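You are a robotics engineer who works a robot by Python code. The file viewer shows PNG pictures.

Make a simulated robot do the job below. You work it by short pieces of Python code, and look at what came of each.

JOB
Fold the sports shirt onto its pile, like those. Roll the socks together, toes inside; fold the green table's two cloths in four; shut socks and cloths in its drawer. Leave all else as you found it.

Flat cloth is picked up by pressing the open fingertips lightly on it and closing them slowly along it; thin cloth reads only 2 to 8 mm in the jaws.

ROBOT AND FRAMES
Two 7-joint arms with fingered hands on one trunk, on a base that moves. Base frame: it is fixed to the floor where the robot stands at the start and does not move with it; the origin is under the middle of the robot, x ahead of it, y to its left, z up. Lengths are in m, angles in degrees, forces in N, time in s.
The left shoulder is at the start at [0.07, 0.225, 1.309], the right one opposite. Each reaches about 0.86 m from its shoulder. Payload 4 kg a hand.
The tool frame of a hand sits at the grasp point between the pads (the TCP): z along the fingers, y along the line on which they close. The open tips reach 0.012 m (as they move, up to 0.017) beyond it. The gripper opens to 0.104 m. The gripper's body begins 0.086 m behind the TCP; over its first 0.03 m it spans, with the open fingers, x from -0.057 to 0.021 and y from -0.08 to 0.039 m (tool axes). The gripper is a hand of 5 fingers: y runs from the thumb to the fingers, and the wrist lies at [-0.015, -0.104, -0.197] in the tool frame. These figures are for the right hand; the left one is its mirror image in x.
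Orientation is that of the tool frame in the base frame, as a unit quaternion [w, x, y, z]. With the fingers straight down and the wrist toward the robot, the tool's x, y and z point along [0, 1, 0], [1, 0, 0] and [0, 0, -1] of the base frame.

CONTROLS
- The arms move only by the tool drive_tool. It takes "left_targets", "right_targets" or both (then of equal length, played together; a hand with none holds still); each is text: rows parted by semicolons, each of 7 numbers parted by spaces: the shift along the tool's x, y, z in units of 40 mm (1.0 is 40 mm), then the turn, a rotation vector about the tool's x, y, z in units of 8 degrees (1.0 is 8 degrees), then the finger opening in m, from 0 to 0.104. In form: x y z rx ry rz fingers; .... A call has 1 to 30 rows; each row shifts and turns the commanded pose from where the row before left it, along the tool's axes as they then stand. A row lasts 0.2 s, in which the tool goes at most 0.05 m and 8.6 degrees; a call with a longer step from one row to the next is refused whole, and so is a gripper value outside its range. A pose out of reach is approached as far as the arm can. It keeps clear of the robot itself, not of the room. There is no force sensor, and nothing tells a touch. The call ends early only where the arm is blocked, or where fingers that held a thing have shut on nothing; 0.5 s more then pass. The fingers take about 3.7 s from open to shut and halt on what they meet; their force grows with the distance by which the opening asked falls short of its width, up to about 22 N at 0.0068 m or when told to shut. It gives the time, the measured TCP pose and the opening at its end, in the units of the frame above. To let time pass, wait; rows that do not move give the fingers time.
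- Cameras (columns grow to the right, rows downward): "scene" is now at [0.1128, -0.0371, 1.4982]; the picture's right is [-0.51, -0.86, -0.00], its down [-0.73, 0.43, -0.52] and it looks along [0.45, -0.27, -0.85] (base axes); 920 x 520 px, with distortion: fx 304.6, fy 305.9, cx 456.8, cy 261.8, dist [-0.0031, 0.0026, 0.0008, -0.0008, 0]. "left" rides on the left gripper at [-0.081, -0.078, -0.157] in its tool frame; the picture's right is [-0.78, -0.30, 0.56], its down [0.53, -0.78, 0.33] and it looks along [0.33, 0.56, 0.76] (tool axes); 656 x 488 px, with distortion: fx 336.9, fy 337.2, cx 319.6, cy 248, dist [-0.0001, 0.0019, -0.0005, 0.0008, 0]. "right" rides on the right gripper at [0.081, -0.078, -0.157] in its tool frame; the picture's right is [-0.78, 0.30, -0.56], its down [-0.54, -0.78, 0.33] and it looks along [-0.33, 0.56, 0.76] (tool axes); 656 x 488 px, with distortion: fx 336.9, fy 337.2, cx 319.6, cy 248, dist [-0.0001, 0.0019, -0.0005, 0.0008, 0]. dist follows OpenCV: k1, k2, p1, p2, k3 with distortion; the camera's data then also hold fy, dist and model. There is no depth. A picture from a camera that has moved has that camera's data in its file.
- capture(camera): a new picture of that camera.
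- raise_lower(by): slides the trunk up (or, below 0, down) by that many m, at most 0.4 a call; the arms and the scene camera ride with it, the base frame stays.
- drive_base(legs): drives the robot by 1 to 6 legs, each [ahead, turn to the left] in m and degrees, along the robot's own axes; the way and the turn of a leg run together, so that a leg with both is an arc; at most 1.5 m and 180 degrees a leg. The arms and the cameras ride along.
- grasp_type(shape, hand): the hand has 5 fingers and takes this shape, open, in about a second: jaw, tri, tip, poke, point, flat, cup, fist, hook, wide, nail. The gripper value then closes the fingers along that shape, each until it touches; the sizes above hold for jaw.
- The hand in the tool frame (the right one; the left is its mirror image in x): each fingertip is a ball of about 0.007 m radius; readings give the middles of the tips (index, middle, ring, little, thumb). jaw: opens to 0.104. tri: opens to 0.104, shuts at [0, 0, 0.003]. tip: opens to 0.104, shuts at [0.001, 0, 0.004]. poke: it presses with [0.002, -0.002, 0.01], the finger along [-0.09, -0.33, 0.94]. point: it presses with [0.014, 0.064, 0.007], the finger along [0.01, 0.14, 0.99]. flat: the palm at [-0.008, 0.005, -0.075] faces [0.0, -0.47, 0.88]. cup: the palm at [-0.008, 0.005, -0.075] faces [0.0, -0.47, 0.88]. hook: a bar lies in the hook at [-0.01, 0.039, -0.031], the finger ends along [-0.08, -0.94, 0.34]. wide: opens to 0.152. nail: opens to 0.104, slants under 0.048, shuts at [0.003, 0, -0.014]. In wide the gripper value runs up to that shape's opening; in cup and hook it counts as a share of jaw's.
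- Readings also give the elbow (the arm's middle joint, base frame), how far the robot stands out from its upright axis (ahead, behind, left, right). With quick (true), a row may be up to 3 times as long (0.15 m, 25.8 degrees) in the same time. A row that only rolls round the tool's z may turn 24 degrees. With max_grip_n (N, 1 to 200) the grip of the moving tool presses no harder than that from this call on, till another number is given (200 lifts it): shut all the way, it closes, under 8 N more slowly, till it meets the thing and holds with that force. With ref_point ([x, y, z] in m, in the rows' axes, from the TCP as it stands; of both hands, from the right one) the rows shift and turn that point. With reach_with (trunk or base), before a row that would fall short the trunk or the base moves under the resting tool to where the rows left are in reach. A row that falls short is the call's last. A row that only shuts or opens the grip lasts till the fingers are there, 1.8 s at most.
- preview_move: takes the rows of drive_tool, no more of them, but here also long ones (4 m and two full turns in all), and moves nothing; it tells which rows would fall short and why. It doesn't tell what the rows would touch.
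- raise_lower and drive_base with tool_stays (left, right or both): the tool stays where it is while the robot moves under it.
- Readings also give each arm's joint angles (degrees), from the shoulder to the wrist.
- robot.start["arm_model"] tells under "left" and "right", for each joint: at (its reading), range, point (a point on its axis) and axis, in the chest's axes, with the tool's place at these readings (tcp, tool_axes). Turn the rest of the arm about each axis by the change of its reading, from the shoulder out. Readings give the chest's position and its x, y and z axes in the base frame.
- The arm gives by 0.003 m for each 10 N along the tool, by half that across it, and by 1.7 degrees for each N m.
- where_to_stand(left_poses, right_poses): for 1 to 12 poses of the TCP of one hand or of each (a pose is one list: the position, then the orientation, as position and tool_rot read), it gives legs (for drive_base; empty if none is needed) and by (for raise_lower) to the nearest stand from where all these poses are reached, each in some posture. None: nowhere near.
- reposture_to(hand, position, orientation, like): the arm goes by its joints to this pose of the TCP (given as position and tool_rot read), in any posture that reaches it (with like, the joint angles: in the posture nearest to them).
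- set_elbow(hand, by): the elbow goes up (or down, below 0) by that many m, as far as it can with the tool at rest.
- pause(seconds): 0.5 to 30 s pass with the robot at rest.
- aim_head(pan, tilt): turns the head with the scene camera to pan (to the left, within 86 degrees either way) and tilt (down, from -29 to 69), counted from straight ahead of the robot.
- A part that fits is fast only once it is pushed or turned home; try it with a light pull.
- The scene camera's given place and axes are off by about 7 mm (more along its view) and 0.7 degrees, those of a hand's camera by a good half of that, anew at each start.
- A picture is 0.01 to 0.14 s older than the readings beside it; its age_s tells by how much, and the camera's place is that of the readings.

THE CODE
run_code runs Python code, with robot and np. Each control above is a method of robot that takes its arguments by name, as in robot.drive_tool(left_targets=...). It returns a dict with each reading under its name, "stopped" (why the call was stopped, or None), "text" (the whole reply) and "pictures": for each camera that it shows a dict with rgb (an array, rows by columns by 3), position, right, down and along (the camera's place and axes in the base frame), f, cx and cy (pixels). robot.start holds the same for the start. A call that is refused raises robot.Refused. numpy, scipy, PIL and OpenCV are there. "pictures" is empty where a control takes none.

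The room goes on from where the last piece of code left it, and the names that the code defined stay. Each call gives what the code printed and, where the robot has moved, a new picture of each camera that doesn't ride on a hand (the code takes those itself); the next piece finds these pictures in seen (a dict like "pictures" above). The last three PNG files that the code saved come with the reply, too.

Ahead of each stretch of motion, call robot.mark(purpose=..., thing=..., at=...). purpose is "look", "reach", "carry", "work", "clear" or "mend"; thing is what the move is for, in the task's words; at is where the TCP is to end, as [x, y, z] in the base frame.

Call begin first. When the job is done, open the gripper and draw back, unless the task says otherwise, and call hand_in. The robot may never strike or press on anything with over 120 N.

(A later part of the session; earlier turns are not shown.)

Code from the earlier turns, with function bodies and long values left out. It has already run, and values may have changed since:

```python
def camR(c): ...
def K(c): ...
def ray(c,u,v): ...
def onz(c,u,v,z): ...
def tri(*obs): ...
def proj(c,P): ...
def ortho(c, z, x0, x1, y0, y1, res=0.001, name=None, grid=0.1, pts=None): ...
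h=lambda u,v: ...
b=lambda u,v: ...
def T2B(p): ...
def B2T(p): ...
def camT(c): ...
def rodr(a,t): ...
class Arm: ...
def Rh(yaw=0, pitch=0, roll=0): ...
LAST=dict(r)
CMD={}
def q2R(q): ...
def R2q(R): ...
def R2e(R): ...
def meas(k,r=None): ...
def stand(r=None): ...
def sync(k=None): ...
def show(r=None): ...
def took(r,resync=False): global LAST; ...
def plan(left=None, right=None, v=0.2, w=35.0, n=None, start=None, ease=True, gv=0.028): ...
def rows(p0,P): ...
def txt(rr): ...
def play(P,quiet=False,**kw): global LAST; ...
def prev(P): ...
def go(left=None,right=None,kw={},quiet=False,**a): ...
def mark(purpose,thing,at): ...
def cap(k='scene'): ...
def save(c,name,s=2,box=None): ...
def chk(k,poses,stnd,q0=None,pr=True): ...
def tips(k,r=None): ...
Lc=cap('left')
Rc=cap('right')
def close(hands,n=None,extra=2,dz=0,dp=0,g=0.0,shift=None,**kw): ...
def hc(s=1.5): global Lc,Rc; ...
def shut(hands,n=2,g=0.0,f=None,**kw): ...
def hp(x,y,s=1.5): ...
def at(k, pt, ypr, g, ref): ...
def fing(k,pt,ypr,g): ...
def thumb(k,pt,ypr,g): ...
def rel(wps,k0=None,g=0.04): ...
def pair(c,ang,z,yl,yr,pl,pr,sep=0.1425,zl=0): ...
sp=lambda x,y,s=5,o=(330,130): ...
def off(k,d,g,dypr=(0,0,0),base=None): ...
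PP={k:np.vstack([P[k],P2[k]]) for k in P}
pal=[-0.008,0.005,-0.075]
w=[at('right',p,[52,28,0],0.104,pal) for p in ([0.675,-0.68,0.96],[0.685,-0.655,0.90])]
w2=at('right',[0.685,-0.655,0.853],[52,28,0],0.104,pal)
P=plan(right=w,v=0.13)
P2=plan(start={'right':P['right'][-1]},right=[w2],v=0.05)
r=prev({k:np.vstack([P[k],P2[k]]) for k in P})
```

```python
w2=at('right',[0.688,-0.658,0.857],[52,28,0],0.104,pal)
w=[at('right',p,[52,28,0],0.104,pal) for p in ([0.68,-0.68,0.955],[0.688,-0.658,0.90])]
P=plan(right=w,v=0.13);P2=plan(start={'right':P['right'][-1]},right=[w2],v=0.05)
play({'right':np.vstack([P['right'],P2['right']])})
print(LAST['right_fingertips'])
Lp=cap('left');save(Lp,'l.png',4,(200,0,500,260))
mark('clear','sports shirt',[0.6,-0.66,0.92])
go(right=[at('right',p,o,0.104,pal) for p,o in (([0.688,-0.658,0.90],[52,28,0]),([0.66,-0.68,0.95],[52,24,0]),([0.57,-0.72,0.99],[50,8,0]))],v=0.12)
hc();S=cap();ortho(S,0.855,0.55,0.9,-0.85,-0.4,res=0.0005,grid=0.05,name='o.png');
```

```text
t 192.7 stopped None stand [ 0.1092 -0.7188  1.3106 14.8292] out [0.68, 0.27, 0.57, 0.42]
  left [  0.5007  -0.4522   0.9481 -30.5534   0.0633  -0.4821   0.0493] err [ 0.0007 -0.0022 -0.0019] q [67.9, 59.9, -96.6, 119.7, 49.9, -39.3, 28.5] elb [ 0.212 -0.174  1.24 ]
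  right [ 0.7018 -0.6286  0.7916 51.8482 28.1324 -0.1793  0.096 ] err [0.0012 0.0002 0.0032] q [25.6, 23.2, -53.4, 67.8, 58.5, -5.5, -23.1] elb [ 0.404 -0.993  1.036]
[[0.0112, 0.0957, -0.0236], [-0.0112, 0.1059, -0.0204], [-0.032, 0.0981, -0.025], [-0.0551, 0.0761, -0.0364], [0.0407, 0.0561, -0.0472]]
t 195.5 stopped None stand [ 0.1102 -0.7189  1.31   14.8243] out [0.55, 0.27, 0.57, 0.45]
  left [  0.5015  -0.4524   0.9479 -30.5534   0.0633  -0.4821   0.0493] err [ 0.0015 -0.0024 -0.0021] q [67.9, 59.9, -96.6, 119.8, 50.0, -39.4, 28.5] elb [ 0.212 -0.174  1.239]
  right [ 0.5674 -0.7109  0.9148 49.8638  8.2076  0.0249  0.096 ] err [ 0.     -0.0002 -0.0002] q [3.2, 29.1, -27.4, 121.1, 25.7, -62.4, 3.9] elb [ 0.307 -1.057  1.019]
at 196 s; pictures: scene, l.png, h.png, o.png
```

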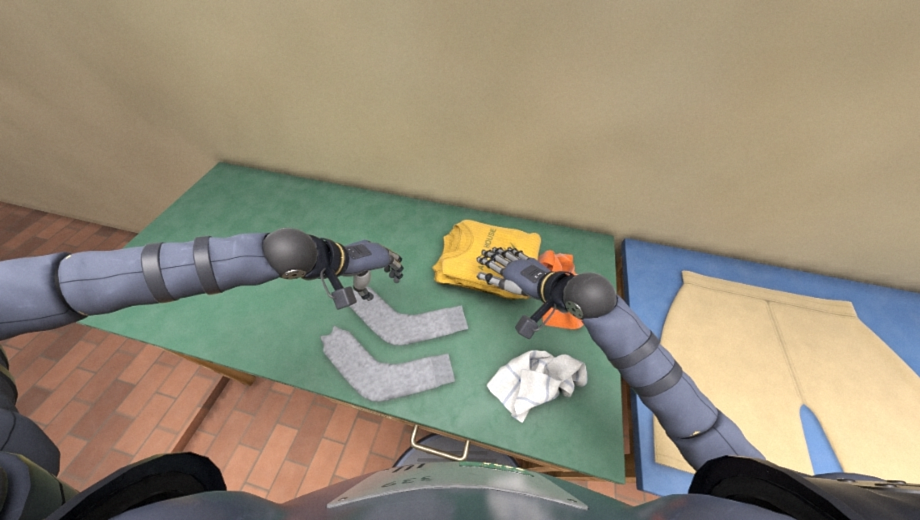

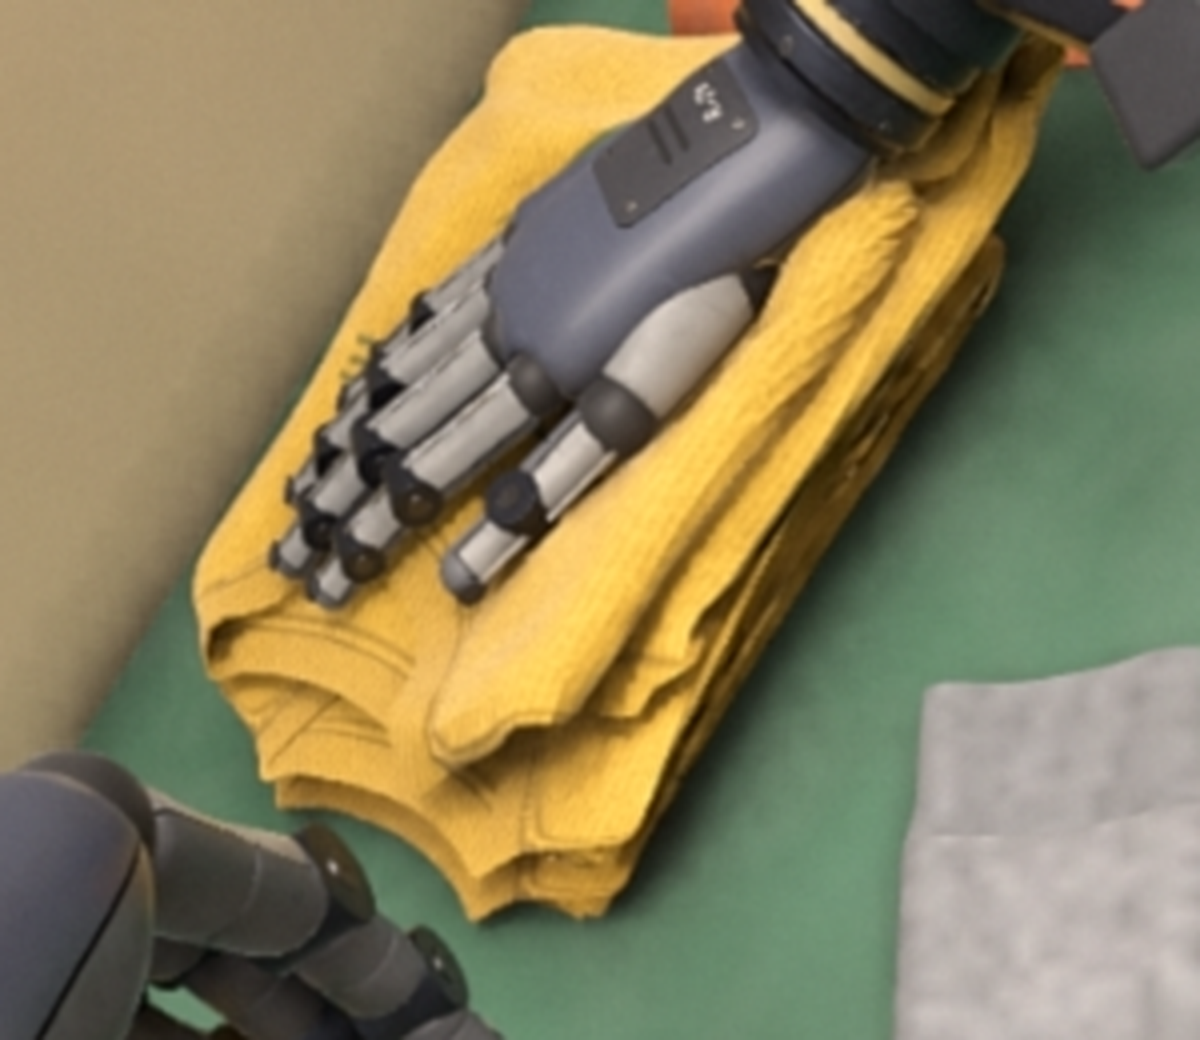

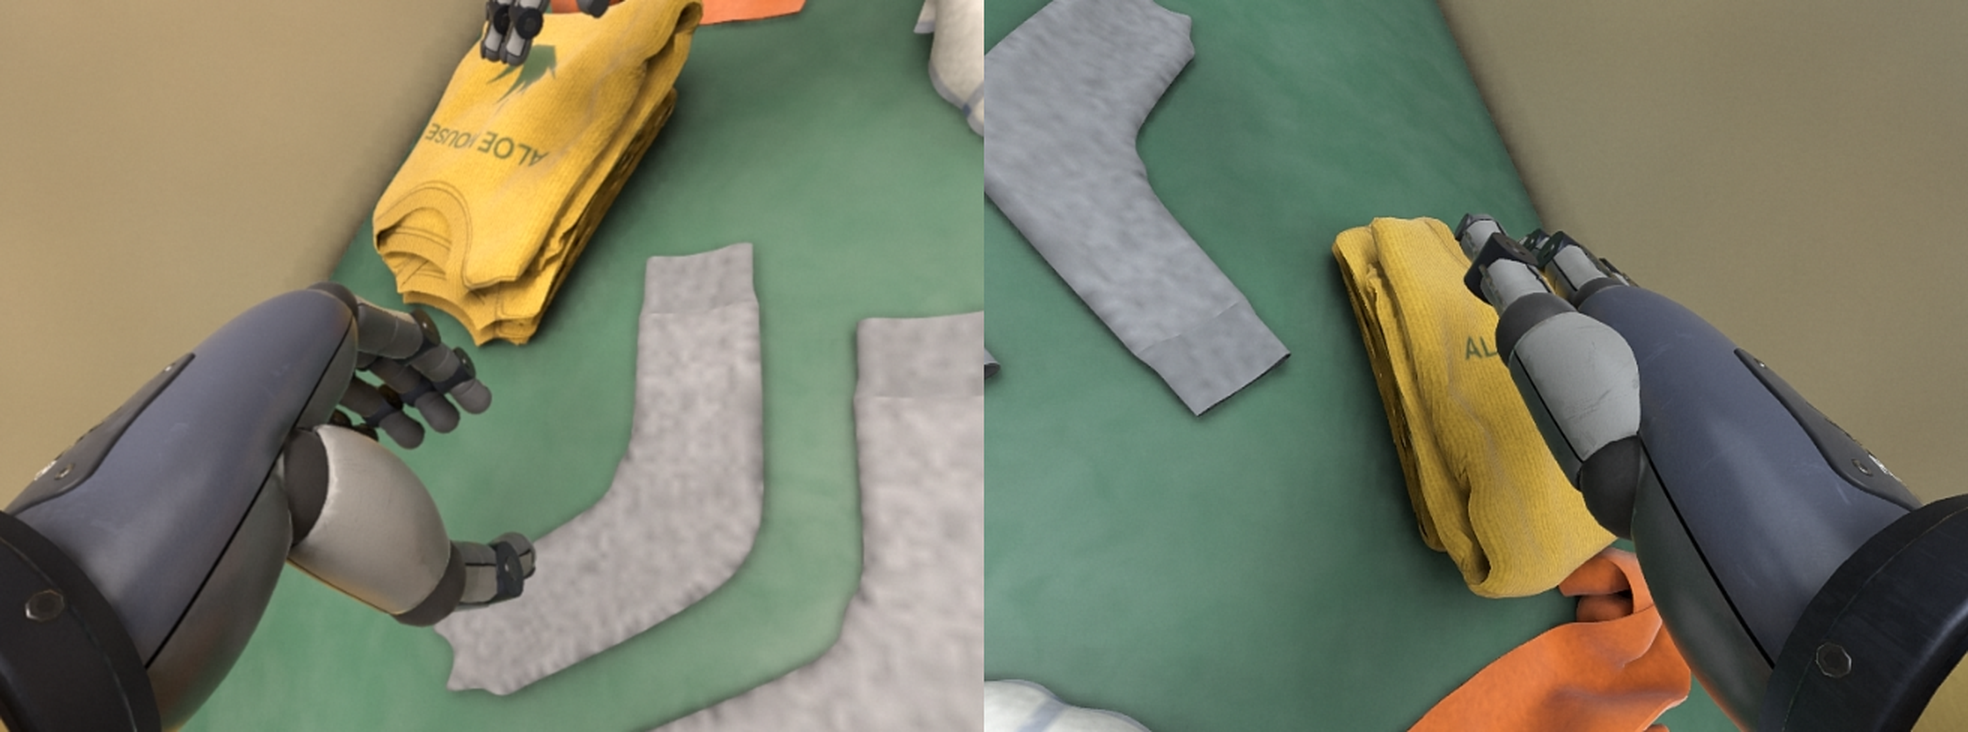

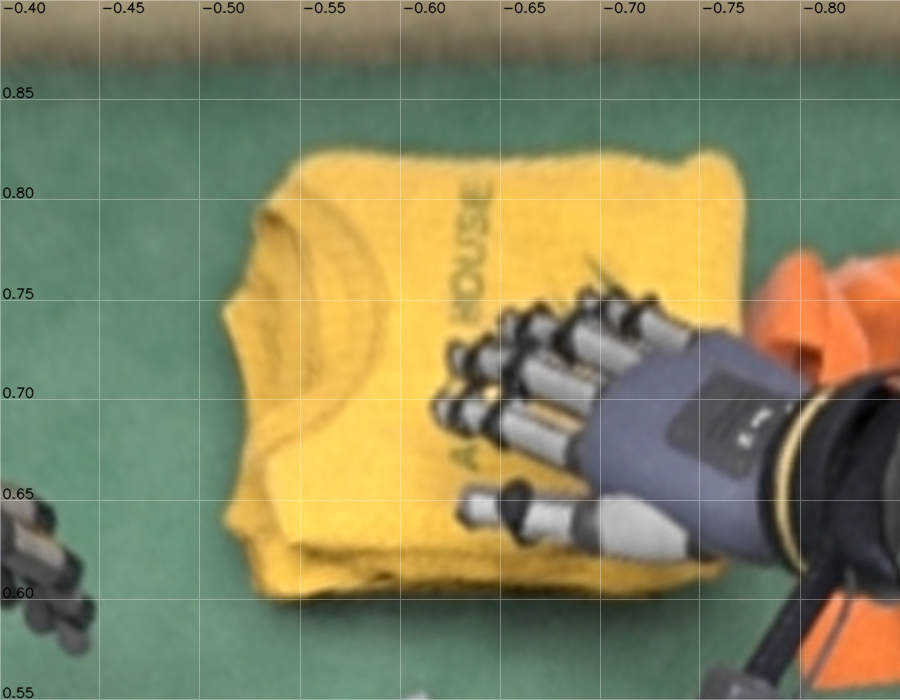

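```python
mark('reach','socks',[0.48,-0.73,0.915])
took(robot.grasp_type(shape='jaw',hand='right'));CMD['right'][6]=0.104
took(robot.drive_base(legs=[[-0.09,3]]),True)
hc();S=cap();ortho(S,0.804,0.25,0.9,-1.05,-0.25,res=0.0005,grid=0.05,name='o.png');
ortho(Lc,0.804,0.28,0.65,-0.7,-0.28,res=0.0004,grid=0.05,name='o2.png');
```

```text
t 196.4 stopped None stand [ 0.1102 -0.7189  1.31   14.8243] out [0.53, 0.27, 0.57, 0.45]
  left [  0.5015  -0.4524   0.9479 -30.5534   0.0633  -0.4821   0.0493] err [ 0.0015 -0.0024 -0.0021] q [67.9, 59.9, -96.6, 119.8, 50.0, -39.4, 28.5] elb [ 0.212 -0.174  1.239]
  right [ 0.5679 -0.7105  0.9148 49.8557  8.1834  0.1377  0.0995] err [ 0.0005  0.0002 -0.0002] q [3.3, 29.1, -27.4, 121.0, 25.9, -62.4, 3.8] elb [ 0.308 -1.057  1.019]
t 197.9 stopped None stand [ 0.0221 -0.745   1.31   17.8565] out [0.52, 0.27, 0.57, 0.45]
  left [  0.3996  -0.4579   0.9491 -27.5286   0.1226  -0.3944   0.0493] err [0. 0. 0.] q [68.0, 59.9, -96.6, 119.8, 50.0, -39.4, 28.5] elb [ 0.098 -0.195  1.239]
  right [ 0.4795 -0.7121  0.916  52.911   8.2987 -0.0595  0.0973] err [0. 0. 0.] q [3.3, 29.1, -27.4, 121.0, 25.8, -62.4, 3.8] elb [ 0.24  -1.071  1.019]
at 199 s; pictures: scene, h.png, o.png, o2.png
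```

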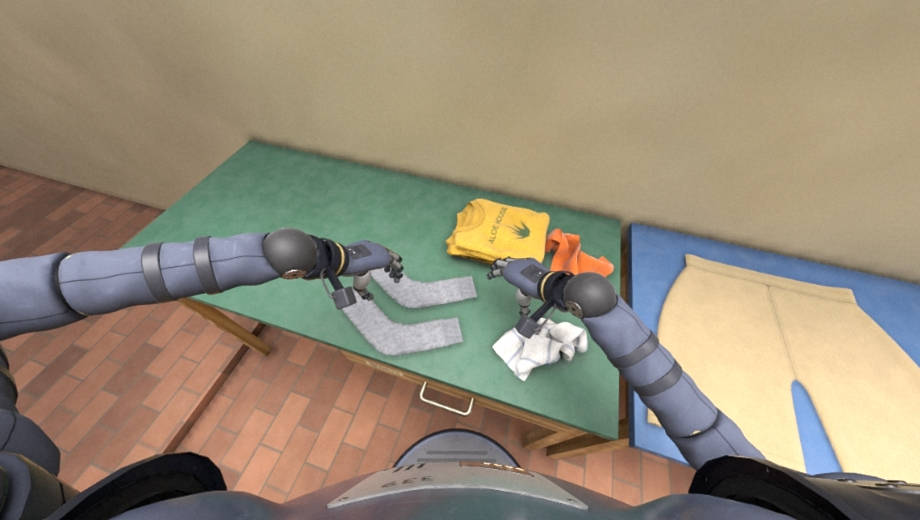

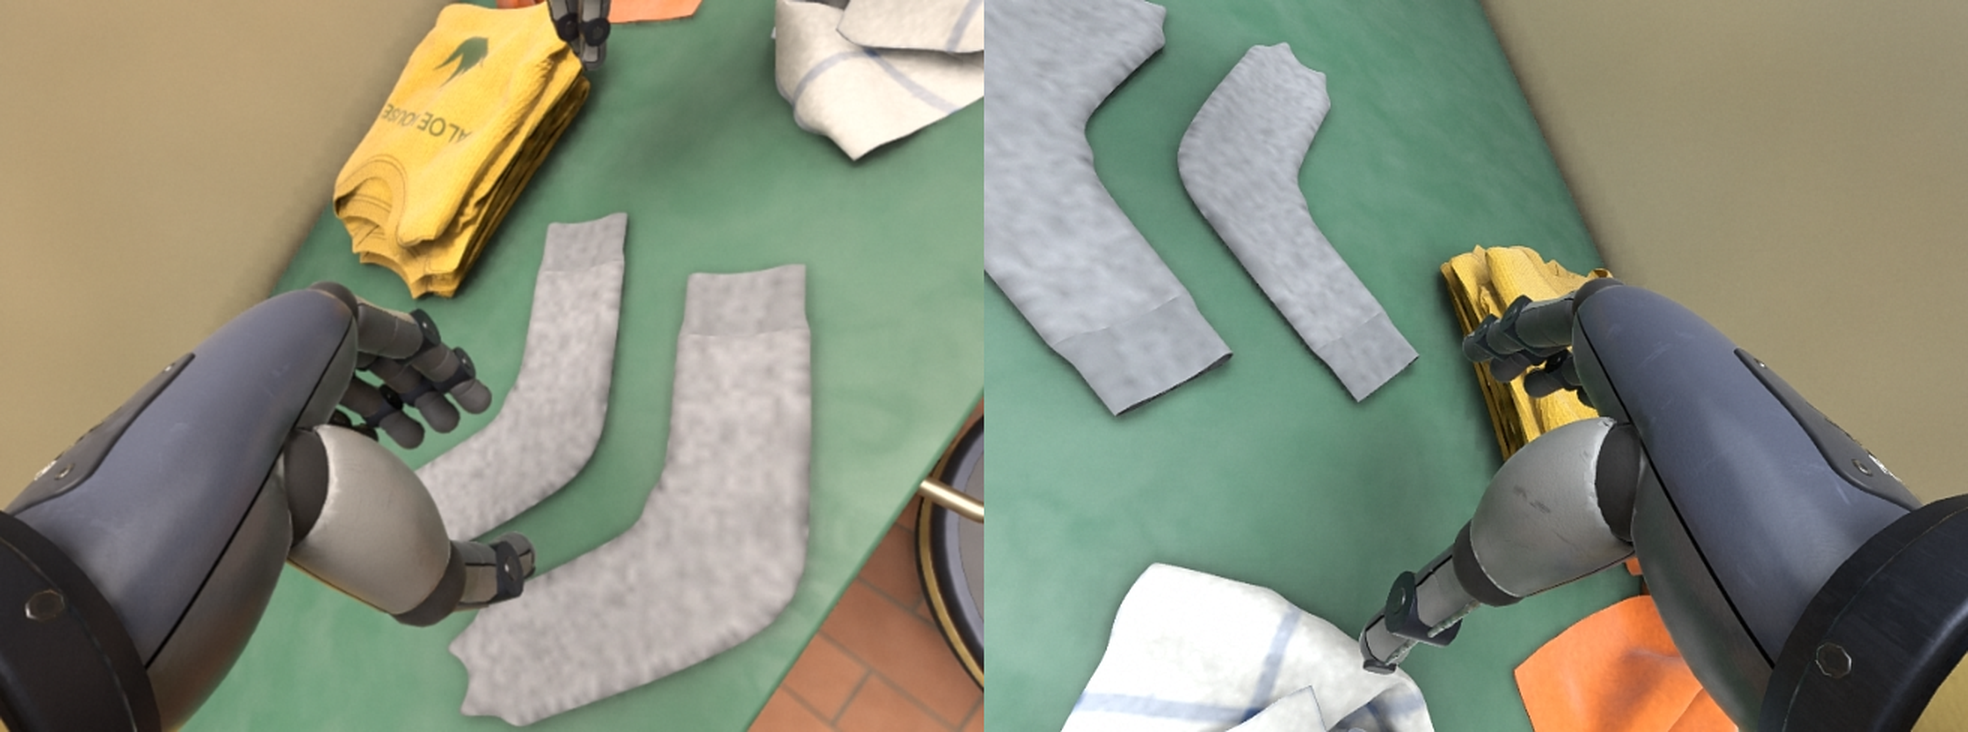

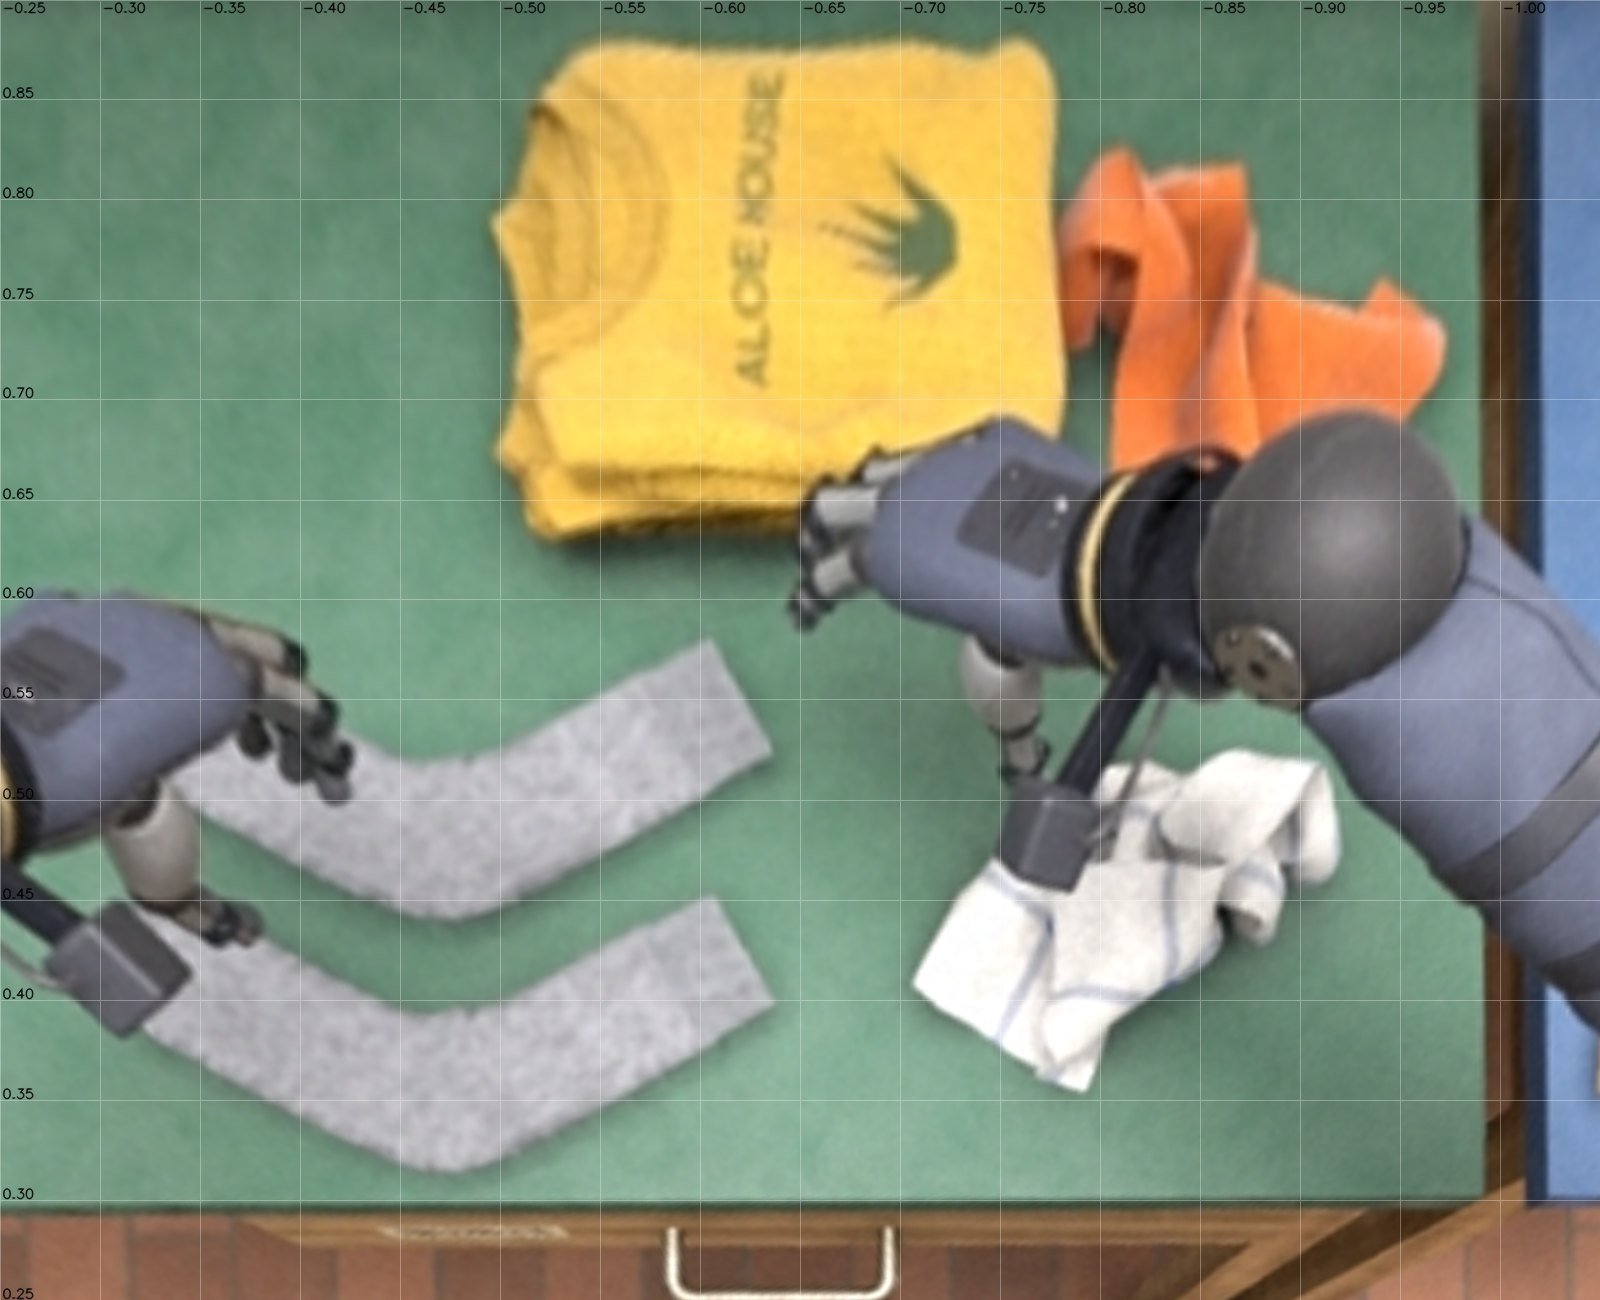

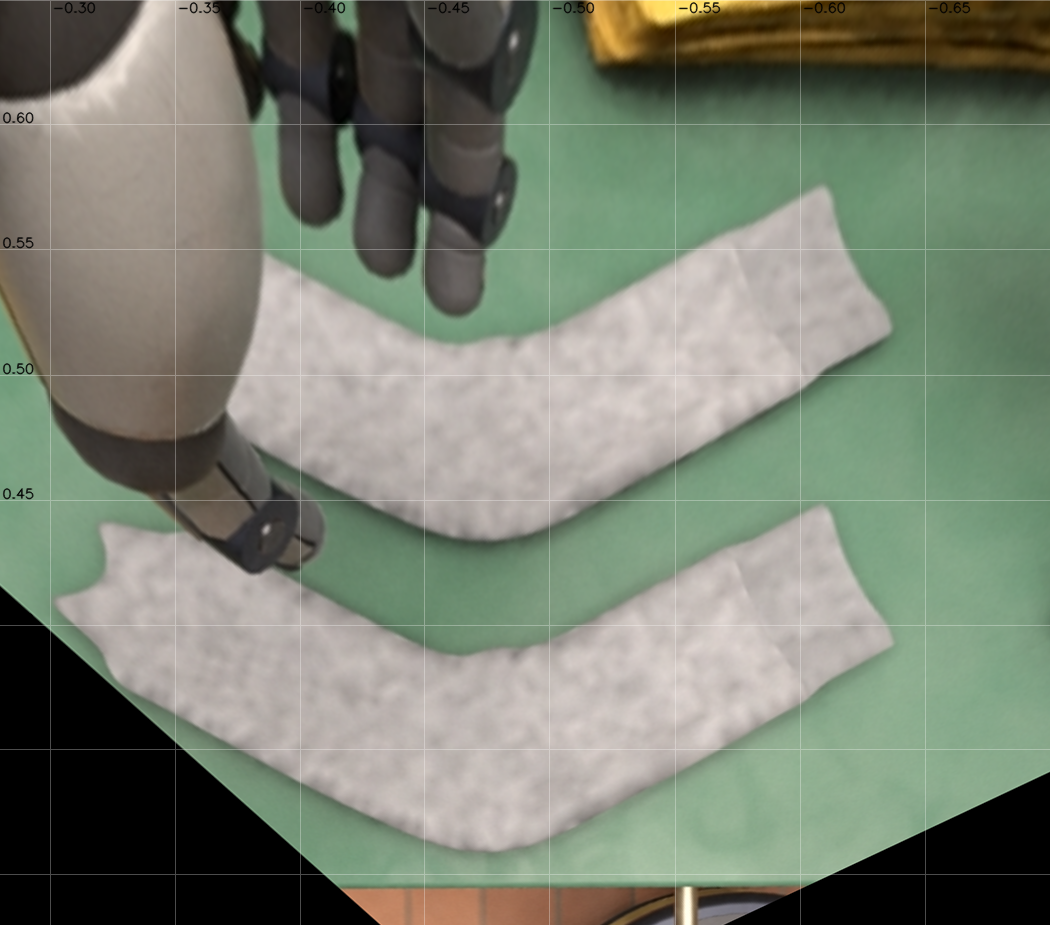

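```python
print(CMD); print(stand())
S=cap('scene'); save(S,'s.png',1.5)
hc()
```

```text
{'left': array([  0.3996,  -0.4579,   0.9491, -27.5286,   0.1226,  -0.3944,   0.05  ]), 'right': array([ 0.4795, -0.7121,  0.916 , 52.911 ,  8.2987, -0.0595,  0.104 ])}
[ 0.0221 -0.745   1.31   17.8565]
at 202 s; pictures: s.png, h.png
```

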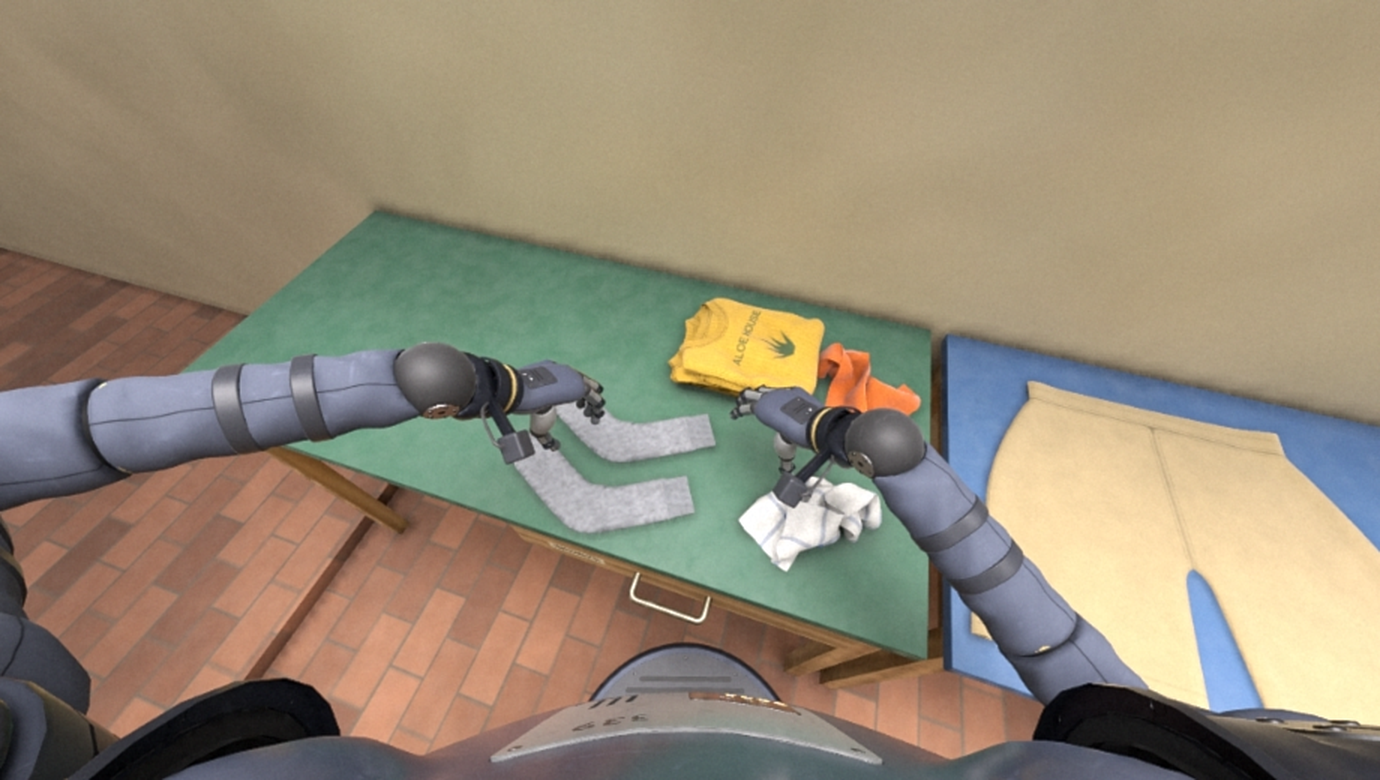

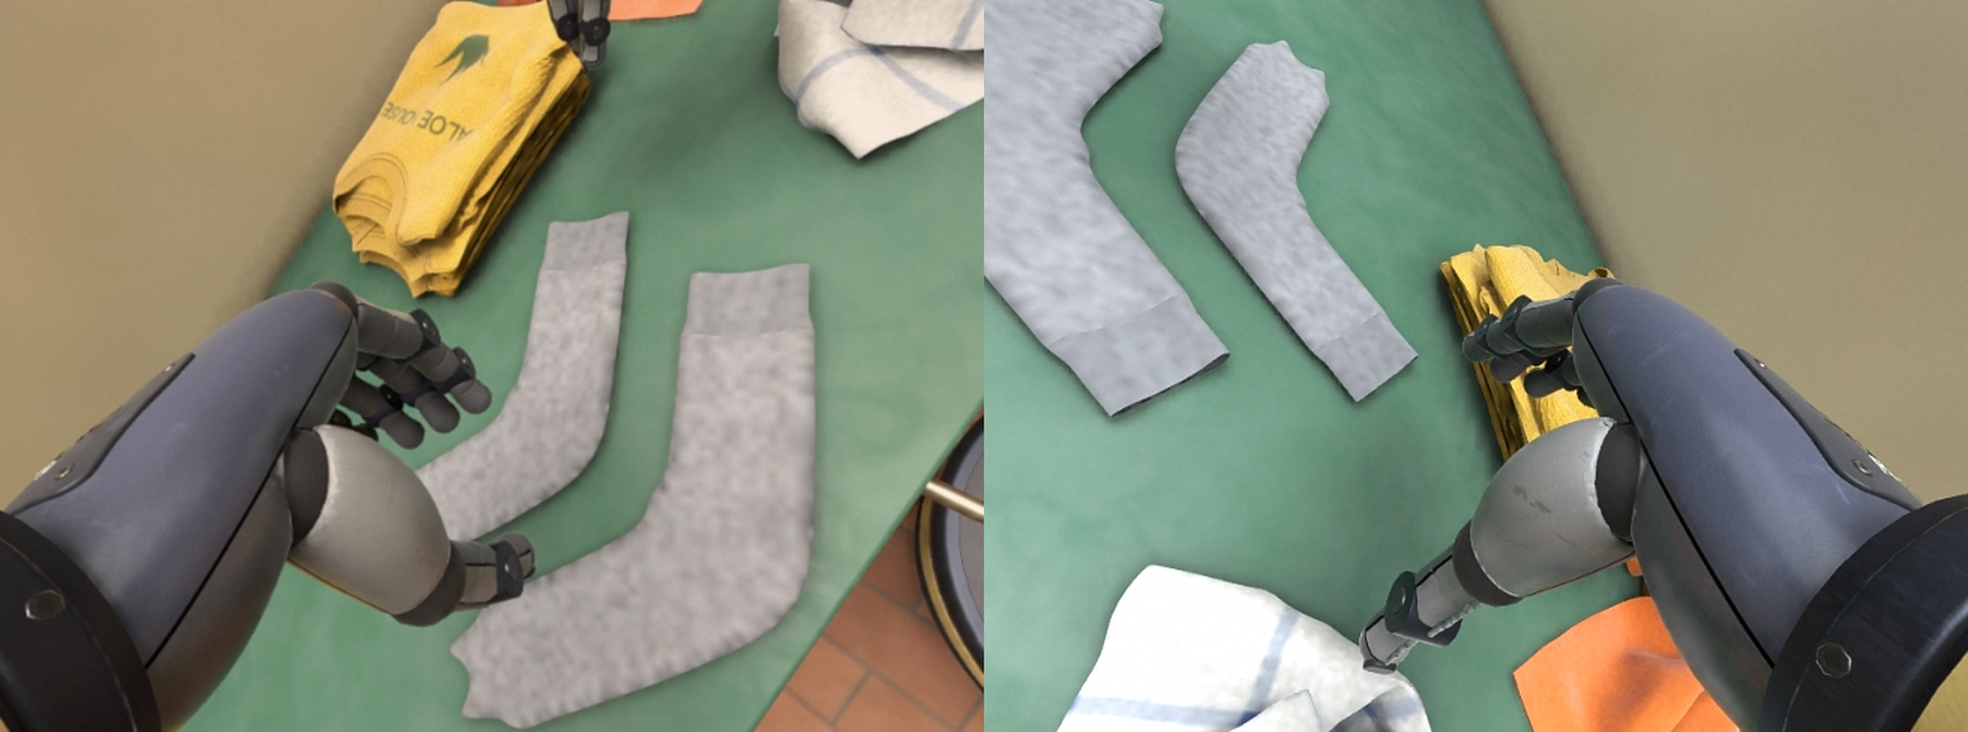

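```python
ortho(Lc,0.804,0.27,0.67,-0.72,-0.24,res=0.0005,name='o1.png',grid=0.05)
ortho(Rc,0.804,0.27,0.67,-0.72,-0.24,res=0.0005,name='o2.png',grid=0.05)
for n,p in dict(ftoe=(1283,41),ftoe2=(1247,43),ftoe3=(1325,72),f4=(1329,105),finner=(1297,180),fheel=(1176,150),fcuffF=(1418,357),fcuffN=(1358,402),ncuffF=(1229,354),ncuffN=(1112,416),ninner=(1082,128)).items():
    print(n,np.round(onz(*hp(*p),0.804),3))
for n,p in dict(fcuffF=(550,223),fcuffN=(628,211),ncuffF=(691,273),ncuffN=(808,264),ntoe=(463,713),ntoeF=(451,648),ntoeN=(520,727),nheel=(800,600),ninner=(645,520),fheel=(603,440),finner=(510,400)).items():
    print(n,np.round(onz(*hp(*p),0.804),3))
print(tips('left'),tips('right'))
```

```text
ftoe [ 0.527 -0.309  0.804]
ftoe2 [ 0.494 -0.332  0.804]
ftoe3 [ 0.561 -0.328  0.804]
f4 [ 0.555 -0.37   0.804]
finner [ 0.509 -0.466  0.804]
fheel [ 0.432 -0.466  0.804]
fcuffF [ 0.569 -0.608  0.804]
fcuffN [ 0.513 -0.639  0.804]
ncuffF [ 0.443 -0.608  0.804]
ncuffN [ 0.389 -0.64   0.804]
ninner [ 0.385 -0.468  0.804]
fcuffF [ 0.575 -0.609  0.804]
fcuffN [ 0.518 -0.637  0.804]
ncuffF [ 0.449 -0.61   0.804]
ncuffN [ 0.392 -0.637  0.804]
ntoe [ 0.409 -0.303  0.804]
ntoeF [ 0.439 -0.322  0.804]
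ntoeN [ 0.377 -0.328  0.804]
nheel [ 0.308 -0.479  0.804]
ninner [ 0.386 -0.465  0.804]
fheel [ 0.434 -0.489  0.804]
finner [ 0.511 -0.475  0.804]
[[ 0.4246 -0.4789  0.9457]
 [ 0.4333 -0.4625  0.9448]
 [ 0.4411 -0.4471  0.9487]
 [ 0.4492 -0.4363  0.9615]
 [ 0.3713 -0.4429  0.9459]] [[ 0.5101 -0.6623  0.9215]
 [ 0.5236 -0.6715  0.9204]
 [ 0.5373 -0.6819  0.9242]
 [ 0.5461 -0.6946  0.9429]
 [ 0.4439 -0.7589  0.9063]]
at 202 s; pictures: o1.png, o2.png
```

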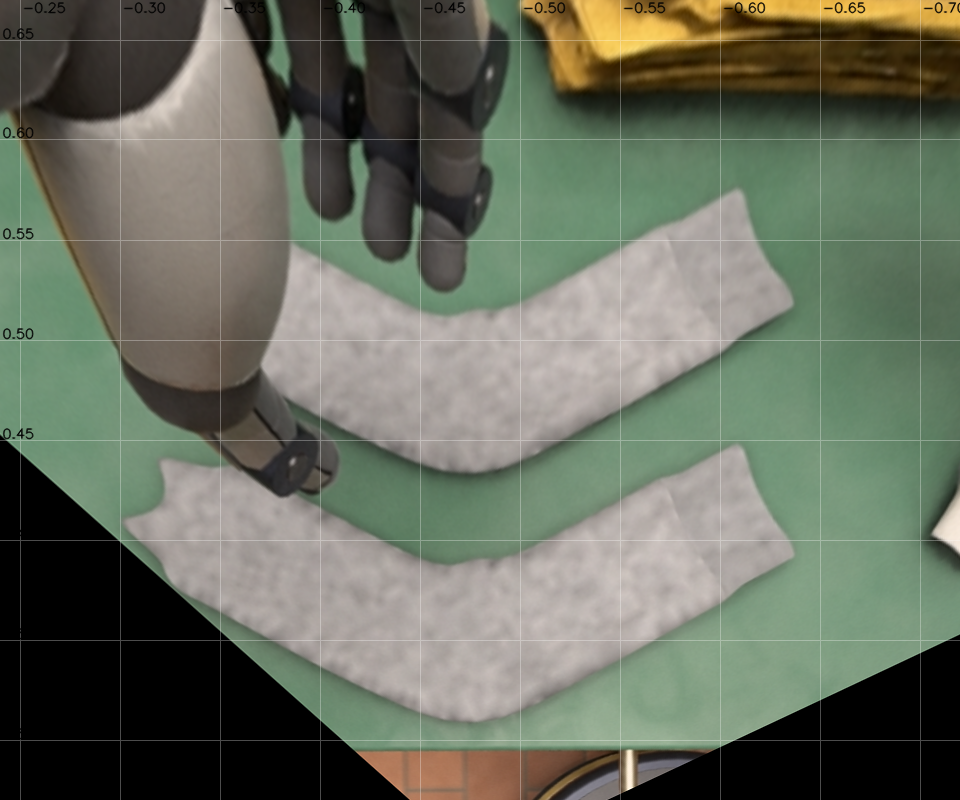

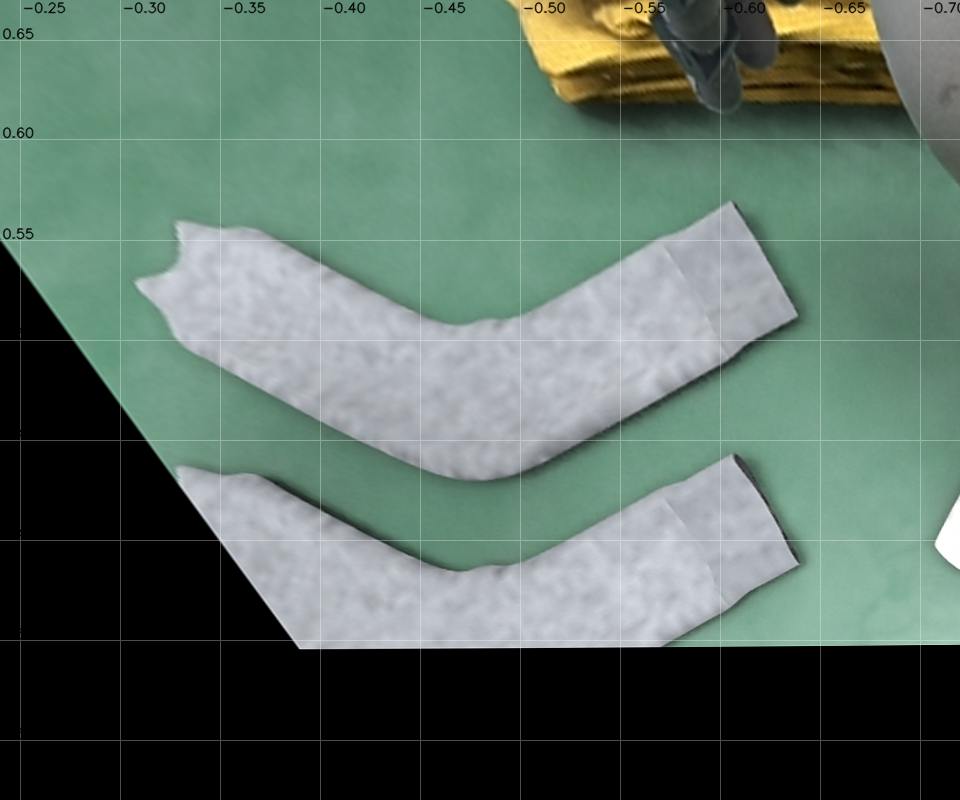

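```python
st=stand()
print('right foot flips')
chk('right',[[0.40,-0.32,0.812,62,-30,0,0.03],[0.38,-0.36,0.86,62,0,0,0],[0.36,-0.40,0.83,62,35,0,0],[0.36,-0.42,0.82,62,-45,0,0],[0.36,-0.5,0.83,90,35,0,0],[0.37,-0.52,0.82,118,-40,0,0],[0.41,-0.6,0.83,118,35,0,0]],st)
print('left leg flips')
chk('left',[[0.35,-0.42,0.82,-90,40,0,0.03],[0.36,-0.5,0.83,-90,-40,0,0],[0.36,-0.49,0.82,-62,40,0,0],[0.39,-0.55,0.83,-62,-45,0,0],[0.42,-0.61,0.83,-62,-45,0,0],[0.40,-0.32,0.812,-118,30,0,0.03],[0.36,-0.40,0.83,-118,-35,0,0]],st)
gl=[0.552,-0.345,0.811,-18,0,0,0.026]; gr=[0.545,-0.573,0.811,15,0,0,0.026]
P=plan(left=[off('left',[0,0,0.04],0.026,base=np.array(gl)),gl,off('left',[-0.05,0,0.12],0.026,base=np.array(gl)),off('left',[-0.23,0,0.135],0.026,base=np.array(gl)),off('left',[-0.126,0,0.01],0.026,base=np.array(gl))],
       right=[off('right',[-0.01,0,0.05],0.026,base=np.array(gr)),gr,off('right',[-0.05,0,0.12],0.026,base=np.array(gr)),off('right',[-0.23,0,0.135],0.026,base=np.array(gr)),off('right',[-0.126,0,0.01],0.026,base=np.array(gr))],v=0.24)
r=prev(P); print(r['text'][:900] if isinstance(r,dict) else r)
```

```text
right foot flips
right [  0.4    -0.32    0.812  62.    -30.      0.   ] err 0.326 24.6 d 0.641 [ 55. -20. -62.   5.  32. -62.  10.] elb [ 0.36 -0.74  1.15]
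right [ 0.38 -0.36  0.86 62.    0.    0.  ] err 1.073 176.7 d 0.641 [ 167.  -20.  -41.    5.   60.  -77. -169.] elb [ 0.17 -0.8   1.61]
right [ 0.36 -0.4   0.83 62.   35.    0.  ] err 0.967 179.8 d 0.641 [ 167.  -20.  -32.    5.   77. -107. -169.] elb [ 0.17 -0.8   1.61]
right [  0.36  -0.42   0.82  62.   -45.     0.  ] err 1.006 138.9 d 0.641 [ 167.  -20.   -5.    5.  108. -112. -169.] elb [ 0.17 -0.81  1.62]
right [ 0.36 -0.5   0.83 90.   35.    0.  ] err 0.965 171.7 d 0.641 [ 167.  -20.  -15.    5.  102. -112. -169.] elb [ 0.17 -0.81  1.61]
right [  0.37  -0.52   0.82 118.   -40.     0.  ] err 1.067 109.9 d 0.641 [ 167.  -20.  -65.    5.   60.  -94. -169.] elb [ 0.17 -0.8   1.61]
right [  0.41  -0.6    0.83 118.    35.     0.  ] err 0.973 150.9 d 0.641 [ 167.  -20.  -65.    5.   70. -112. -169.] elb [ 0.17 -0.8   1.61]
left leg flips
left [  0.35  -0.42   0.82 -90.    40.     0.  ] err 0.000 0.0 d 0.610 [  30.   31.  -41.   43.  120.  -99. -123.] elb [ 0.12 -0.31  1.07]
left [  0.36  -0.5    0.83 -90.   -40.     0.  ] err 0.000 0.0 d 0.443 [ 47.  29. -85. 100.  48. -84. -35.] elb [ 0.19 -0.31  1.11]
left [  0.36  -0.49   0.82 -62.    40.     0.  ] err 0.000 0.0 d 0.524 [   0.   29.  -17.   78.  112.  -68. -105.] elb [-0.01 -0.36  1.02]
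left [  0.39  -0.55   0.83 -62.   -45.     0.  ] err 0.000 0.0 d 0.501 [ 48.  15. -81.  84.  48. -91. -11.] elb [ 0.23 -0.37  1.09]
left [  0.42  -0.61   0.83 -62.   -45.     0.  ] err 0.000 0.0 d 0.540 [ 56.   4. -91.  72.  57. -85.  -7.] elb [ 0.28 -0.42  1.12]
left [   0.4     -0.32     0.812 -118.      30.       0.   ] err 0.037 7.9 d 0.641 [  57.   18.  -69.    5.  107. -112. -152.] elb [ 0.25 -0.35  1.14]
left [   0.36   -0.4     0.83 -118.    -35.      0.  ] err 0.315 60.5 d 0.641 [  74.  -20.  -85.    5.   88.  -94. -169.] elb [ 0.34 -0.54  1.23]
every row is in reach
left fingertips at the last pose, as now bent (base frame): [[0.536, -0.224, 0.816], [0.536, -0.207, 0.816], [0.537, -0.19, 0.82], [0.54, -0.176, 0.832], [0.472, -0.215, 0.817]]
right fingertips at the last pose, as now bent (base frame): [[0.606, -0.404, 0.817], [0.615, -0.418, 0.816], [0.625, -0.432, 0.82], [0.63, -0.446, 0.839], [0.507, -0.469, 0.819]]
every row is in reach
left fingertips at the last pose, as now bent (base frame): [[0.536, -0.224, 0.816], [0.536, -0.207, 0.816], [0.537, -0.19, 0.82], [0.54, -0.176, 0.832], [0.472, -0.215, 0.817]]
right fingertips at the last pose, as now bent (base frame): [[0.606, -0.404, 0.817], [0.615, -0.418, 0.816], [0.625, -0.432, 0.82], [0.63, -0.446, 0.839], [0.507, -0.469, 0.819]]
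at 204 s; pictures: scene
```

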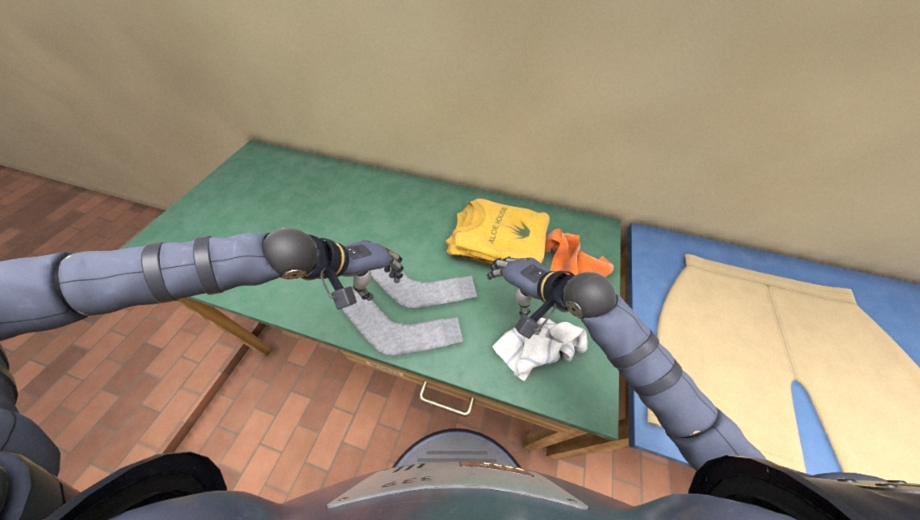

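```python
mark('reach','far sock',[0.552,-0.345,0.811])
r=go(left=[[0.545,-0.35,0.87,-18,0,0,0.026],[0.552,-0.345,0.826,-18,0,0,0.026]],right=[[0.53,-0.585,0.885,18,0,0,0.04],[0.543,-0.573,0.826,15,0,0,0.026]],v=0.16,gv=0.04)
hc(); print(tips('left'),tips('right'))
```

```text
t 206.5 stopped None stand [ 0.0249 -0.744   1.3106 17.8437] out [0.69, 0.27, 0.48, 0.31]
  left [  0.5537  -0.3437   0.8242 -18.0308   0.0827  -0.0793   0.0267] err [ 0.0017  0.0013 -0.0018] q [61.0, 37.7, -94.1, 63.8, 86.3, -23.9, -12.3] elb [ 0.193 -0.258  1.177]
  right [ 0.5441 -0.572   0.8248 15.322  -0.2991 -0.1695  0.026 ] err [ 0.0011  0.001  -0.0012] q [24.9, 2.3, -47.4, 78.9, -8.7, -70.6, 52.0] elb [ 0.304 -0.889  1.017]
[[ 0.5705 -0.3557  0.8203]
 [ 0.5759 -0.3396  0.8204]
 [ 0.5818 -0.3243  0.8246]
 [ 0.5879 -0.3111  0.8364]
 [ 0.5335 -0.337   0.8217]] [[ 0.5619 -0.5604  0.8209]
 [ 0.567  -0.5775  0.8215]
 [ 0.5713 -0.5931  0.8247]
 [ 0.5775 -0.6071  0.836 ]
 [ 0.525  -0.5778  0.8226]]
at 206 s; pictures: scene, h.png
```

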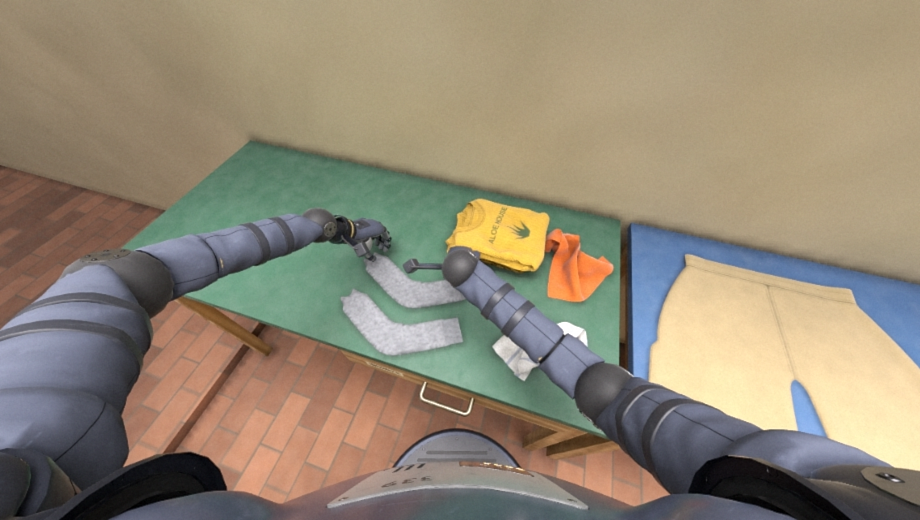

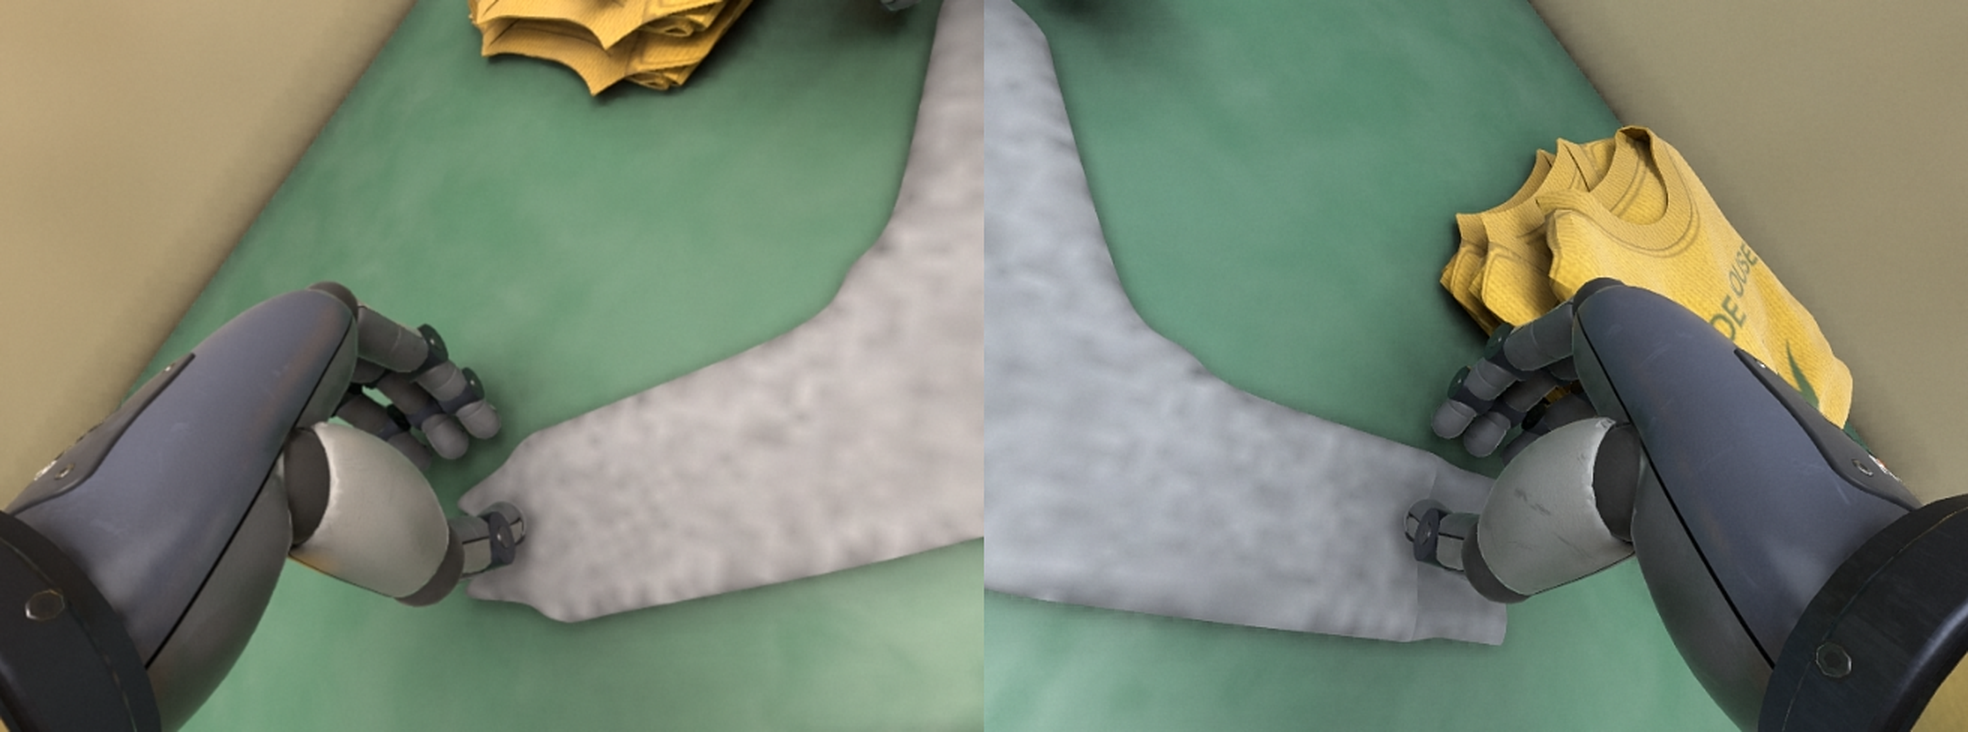

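```python
ortho(Lc,0.804,0.47,0.62,-0.45,-0.28,res=0.00025,name='o1.png',grid=0.02,pts=[tuple(t[:2])+(0.804,) for t in tips('left')])
ortho(Rc,0.804,0.47,0.62,-0.66,-0.49,res=0.00025,name='o2.png',grid=0.02,pts=[tuple(t[:2])+(0.804,) for t in tips('right')])
```

```text
at 206 s; pictures: o1.png, o2.png
```

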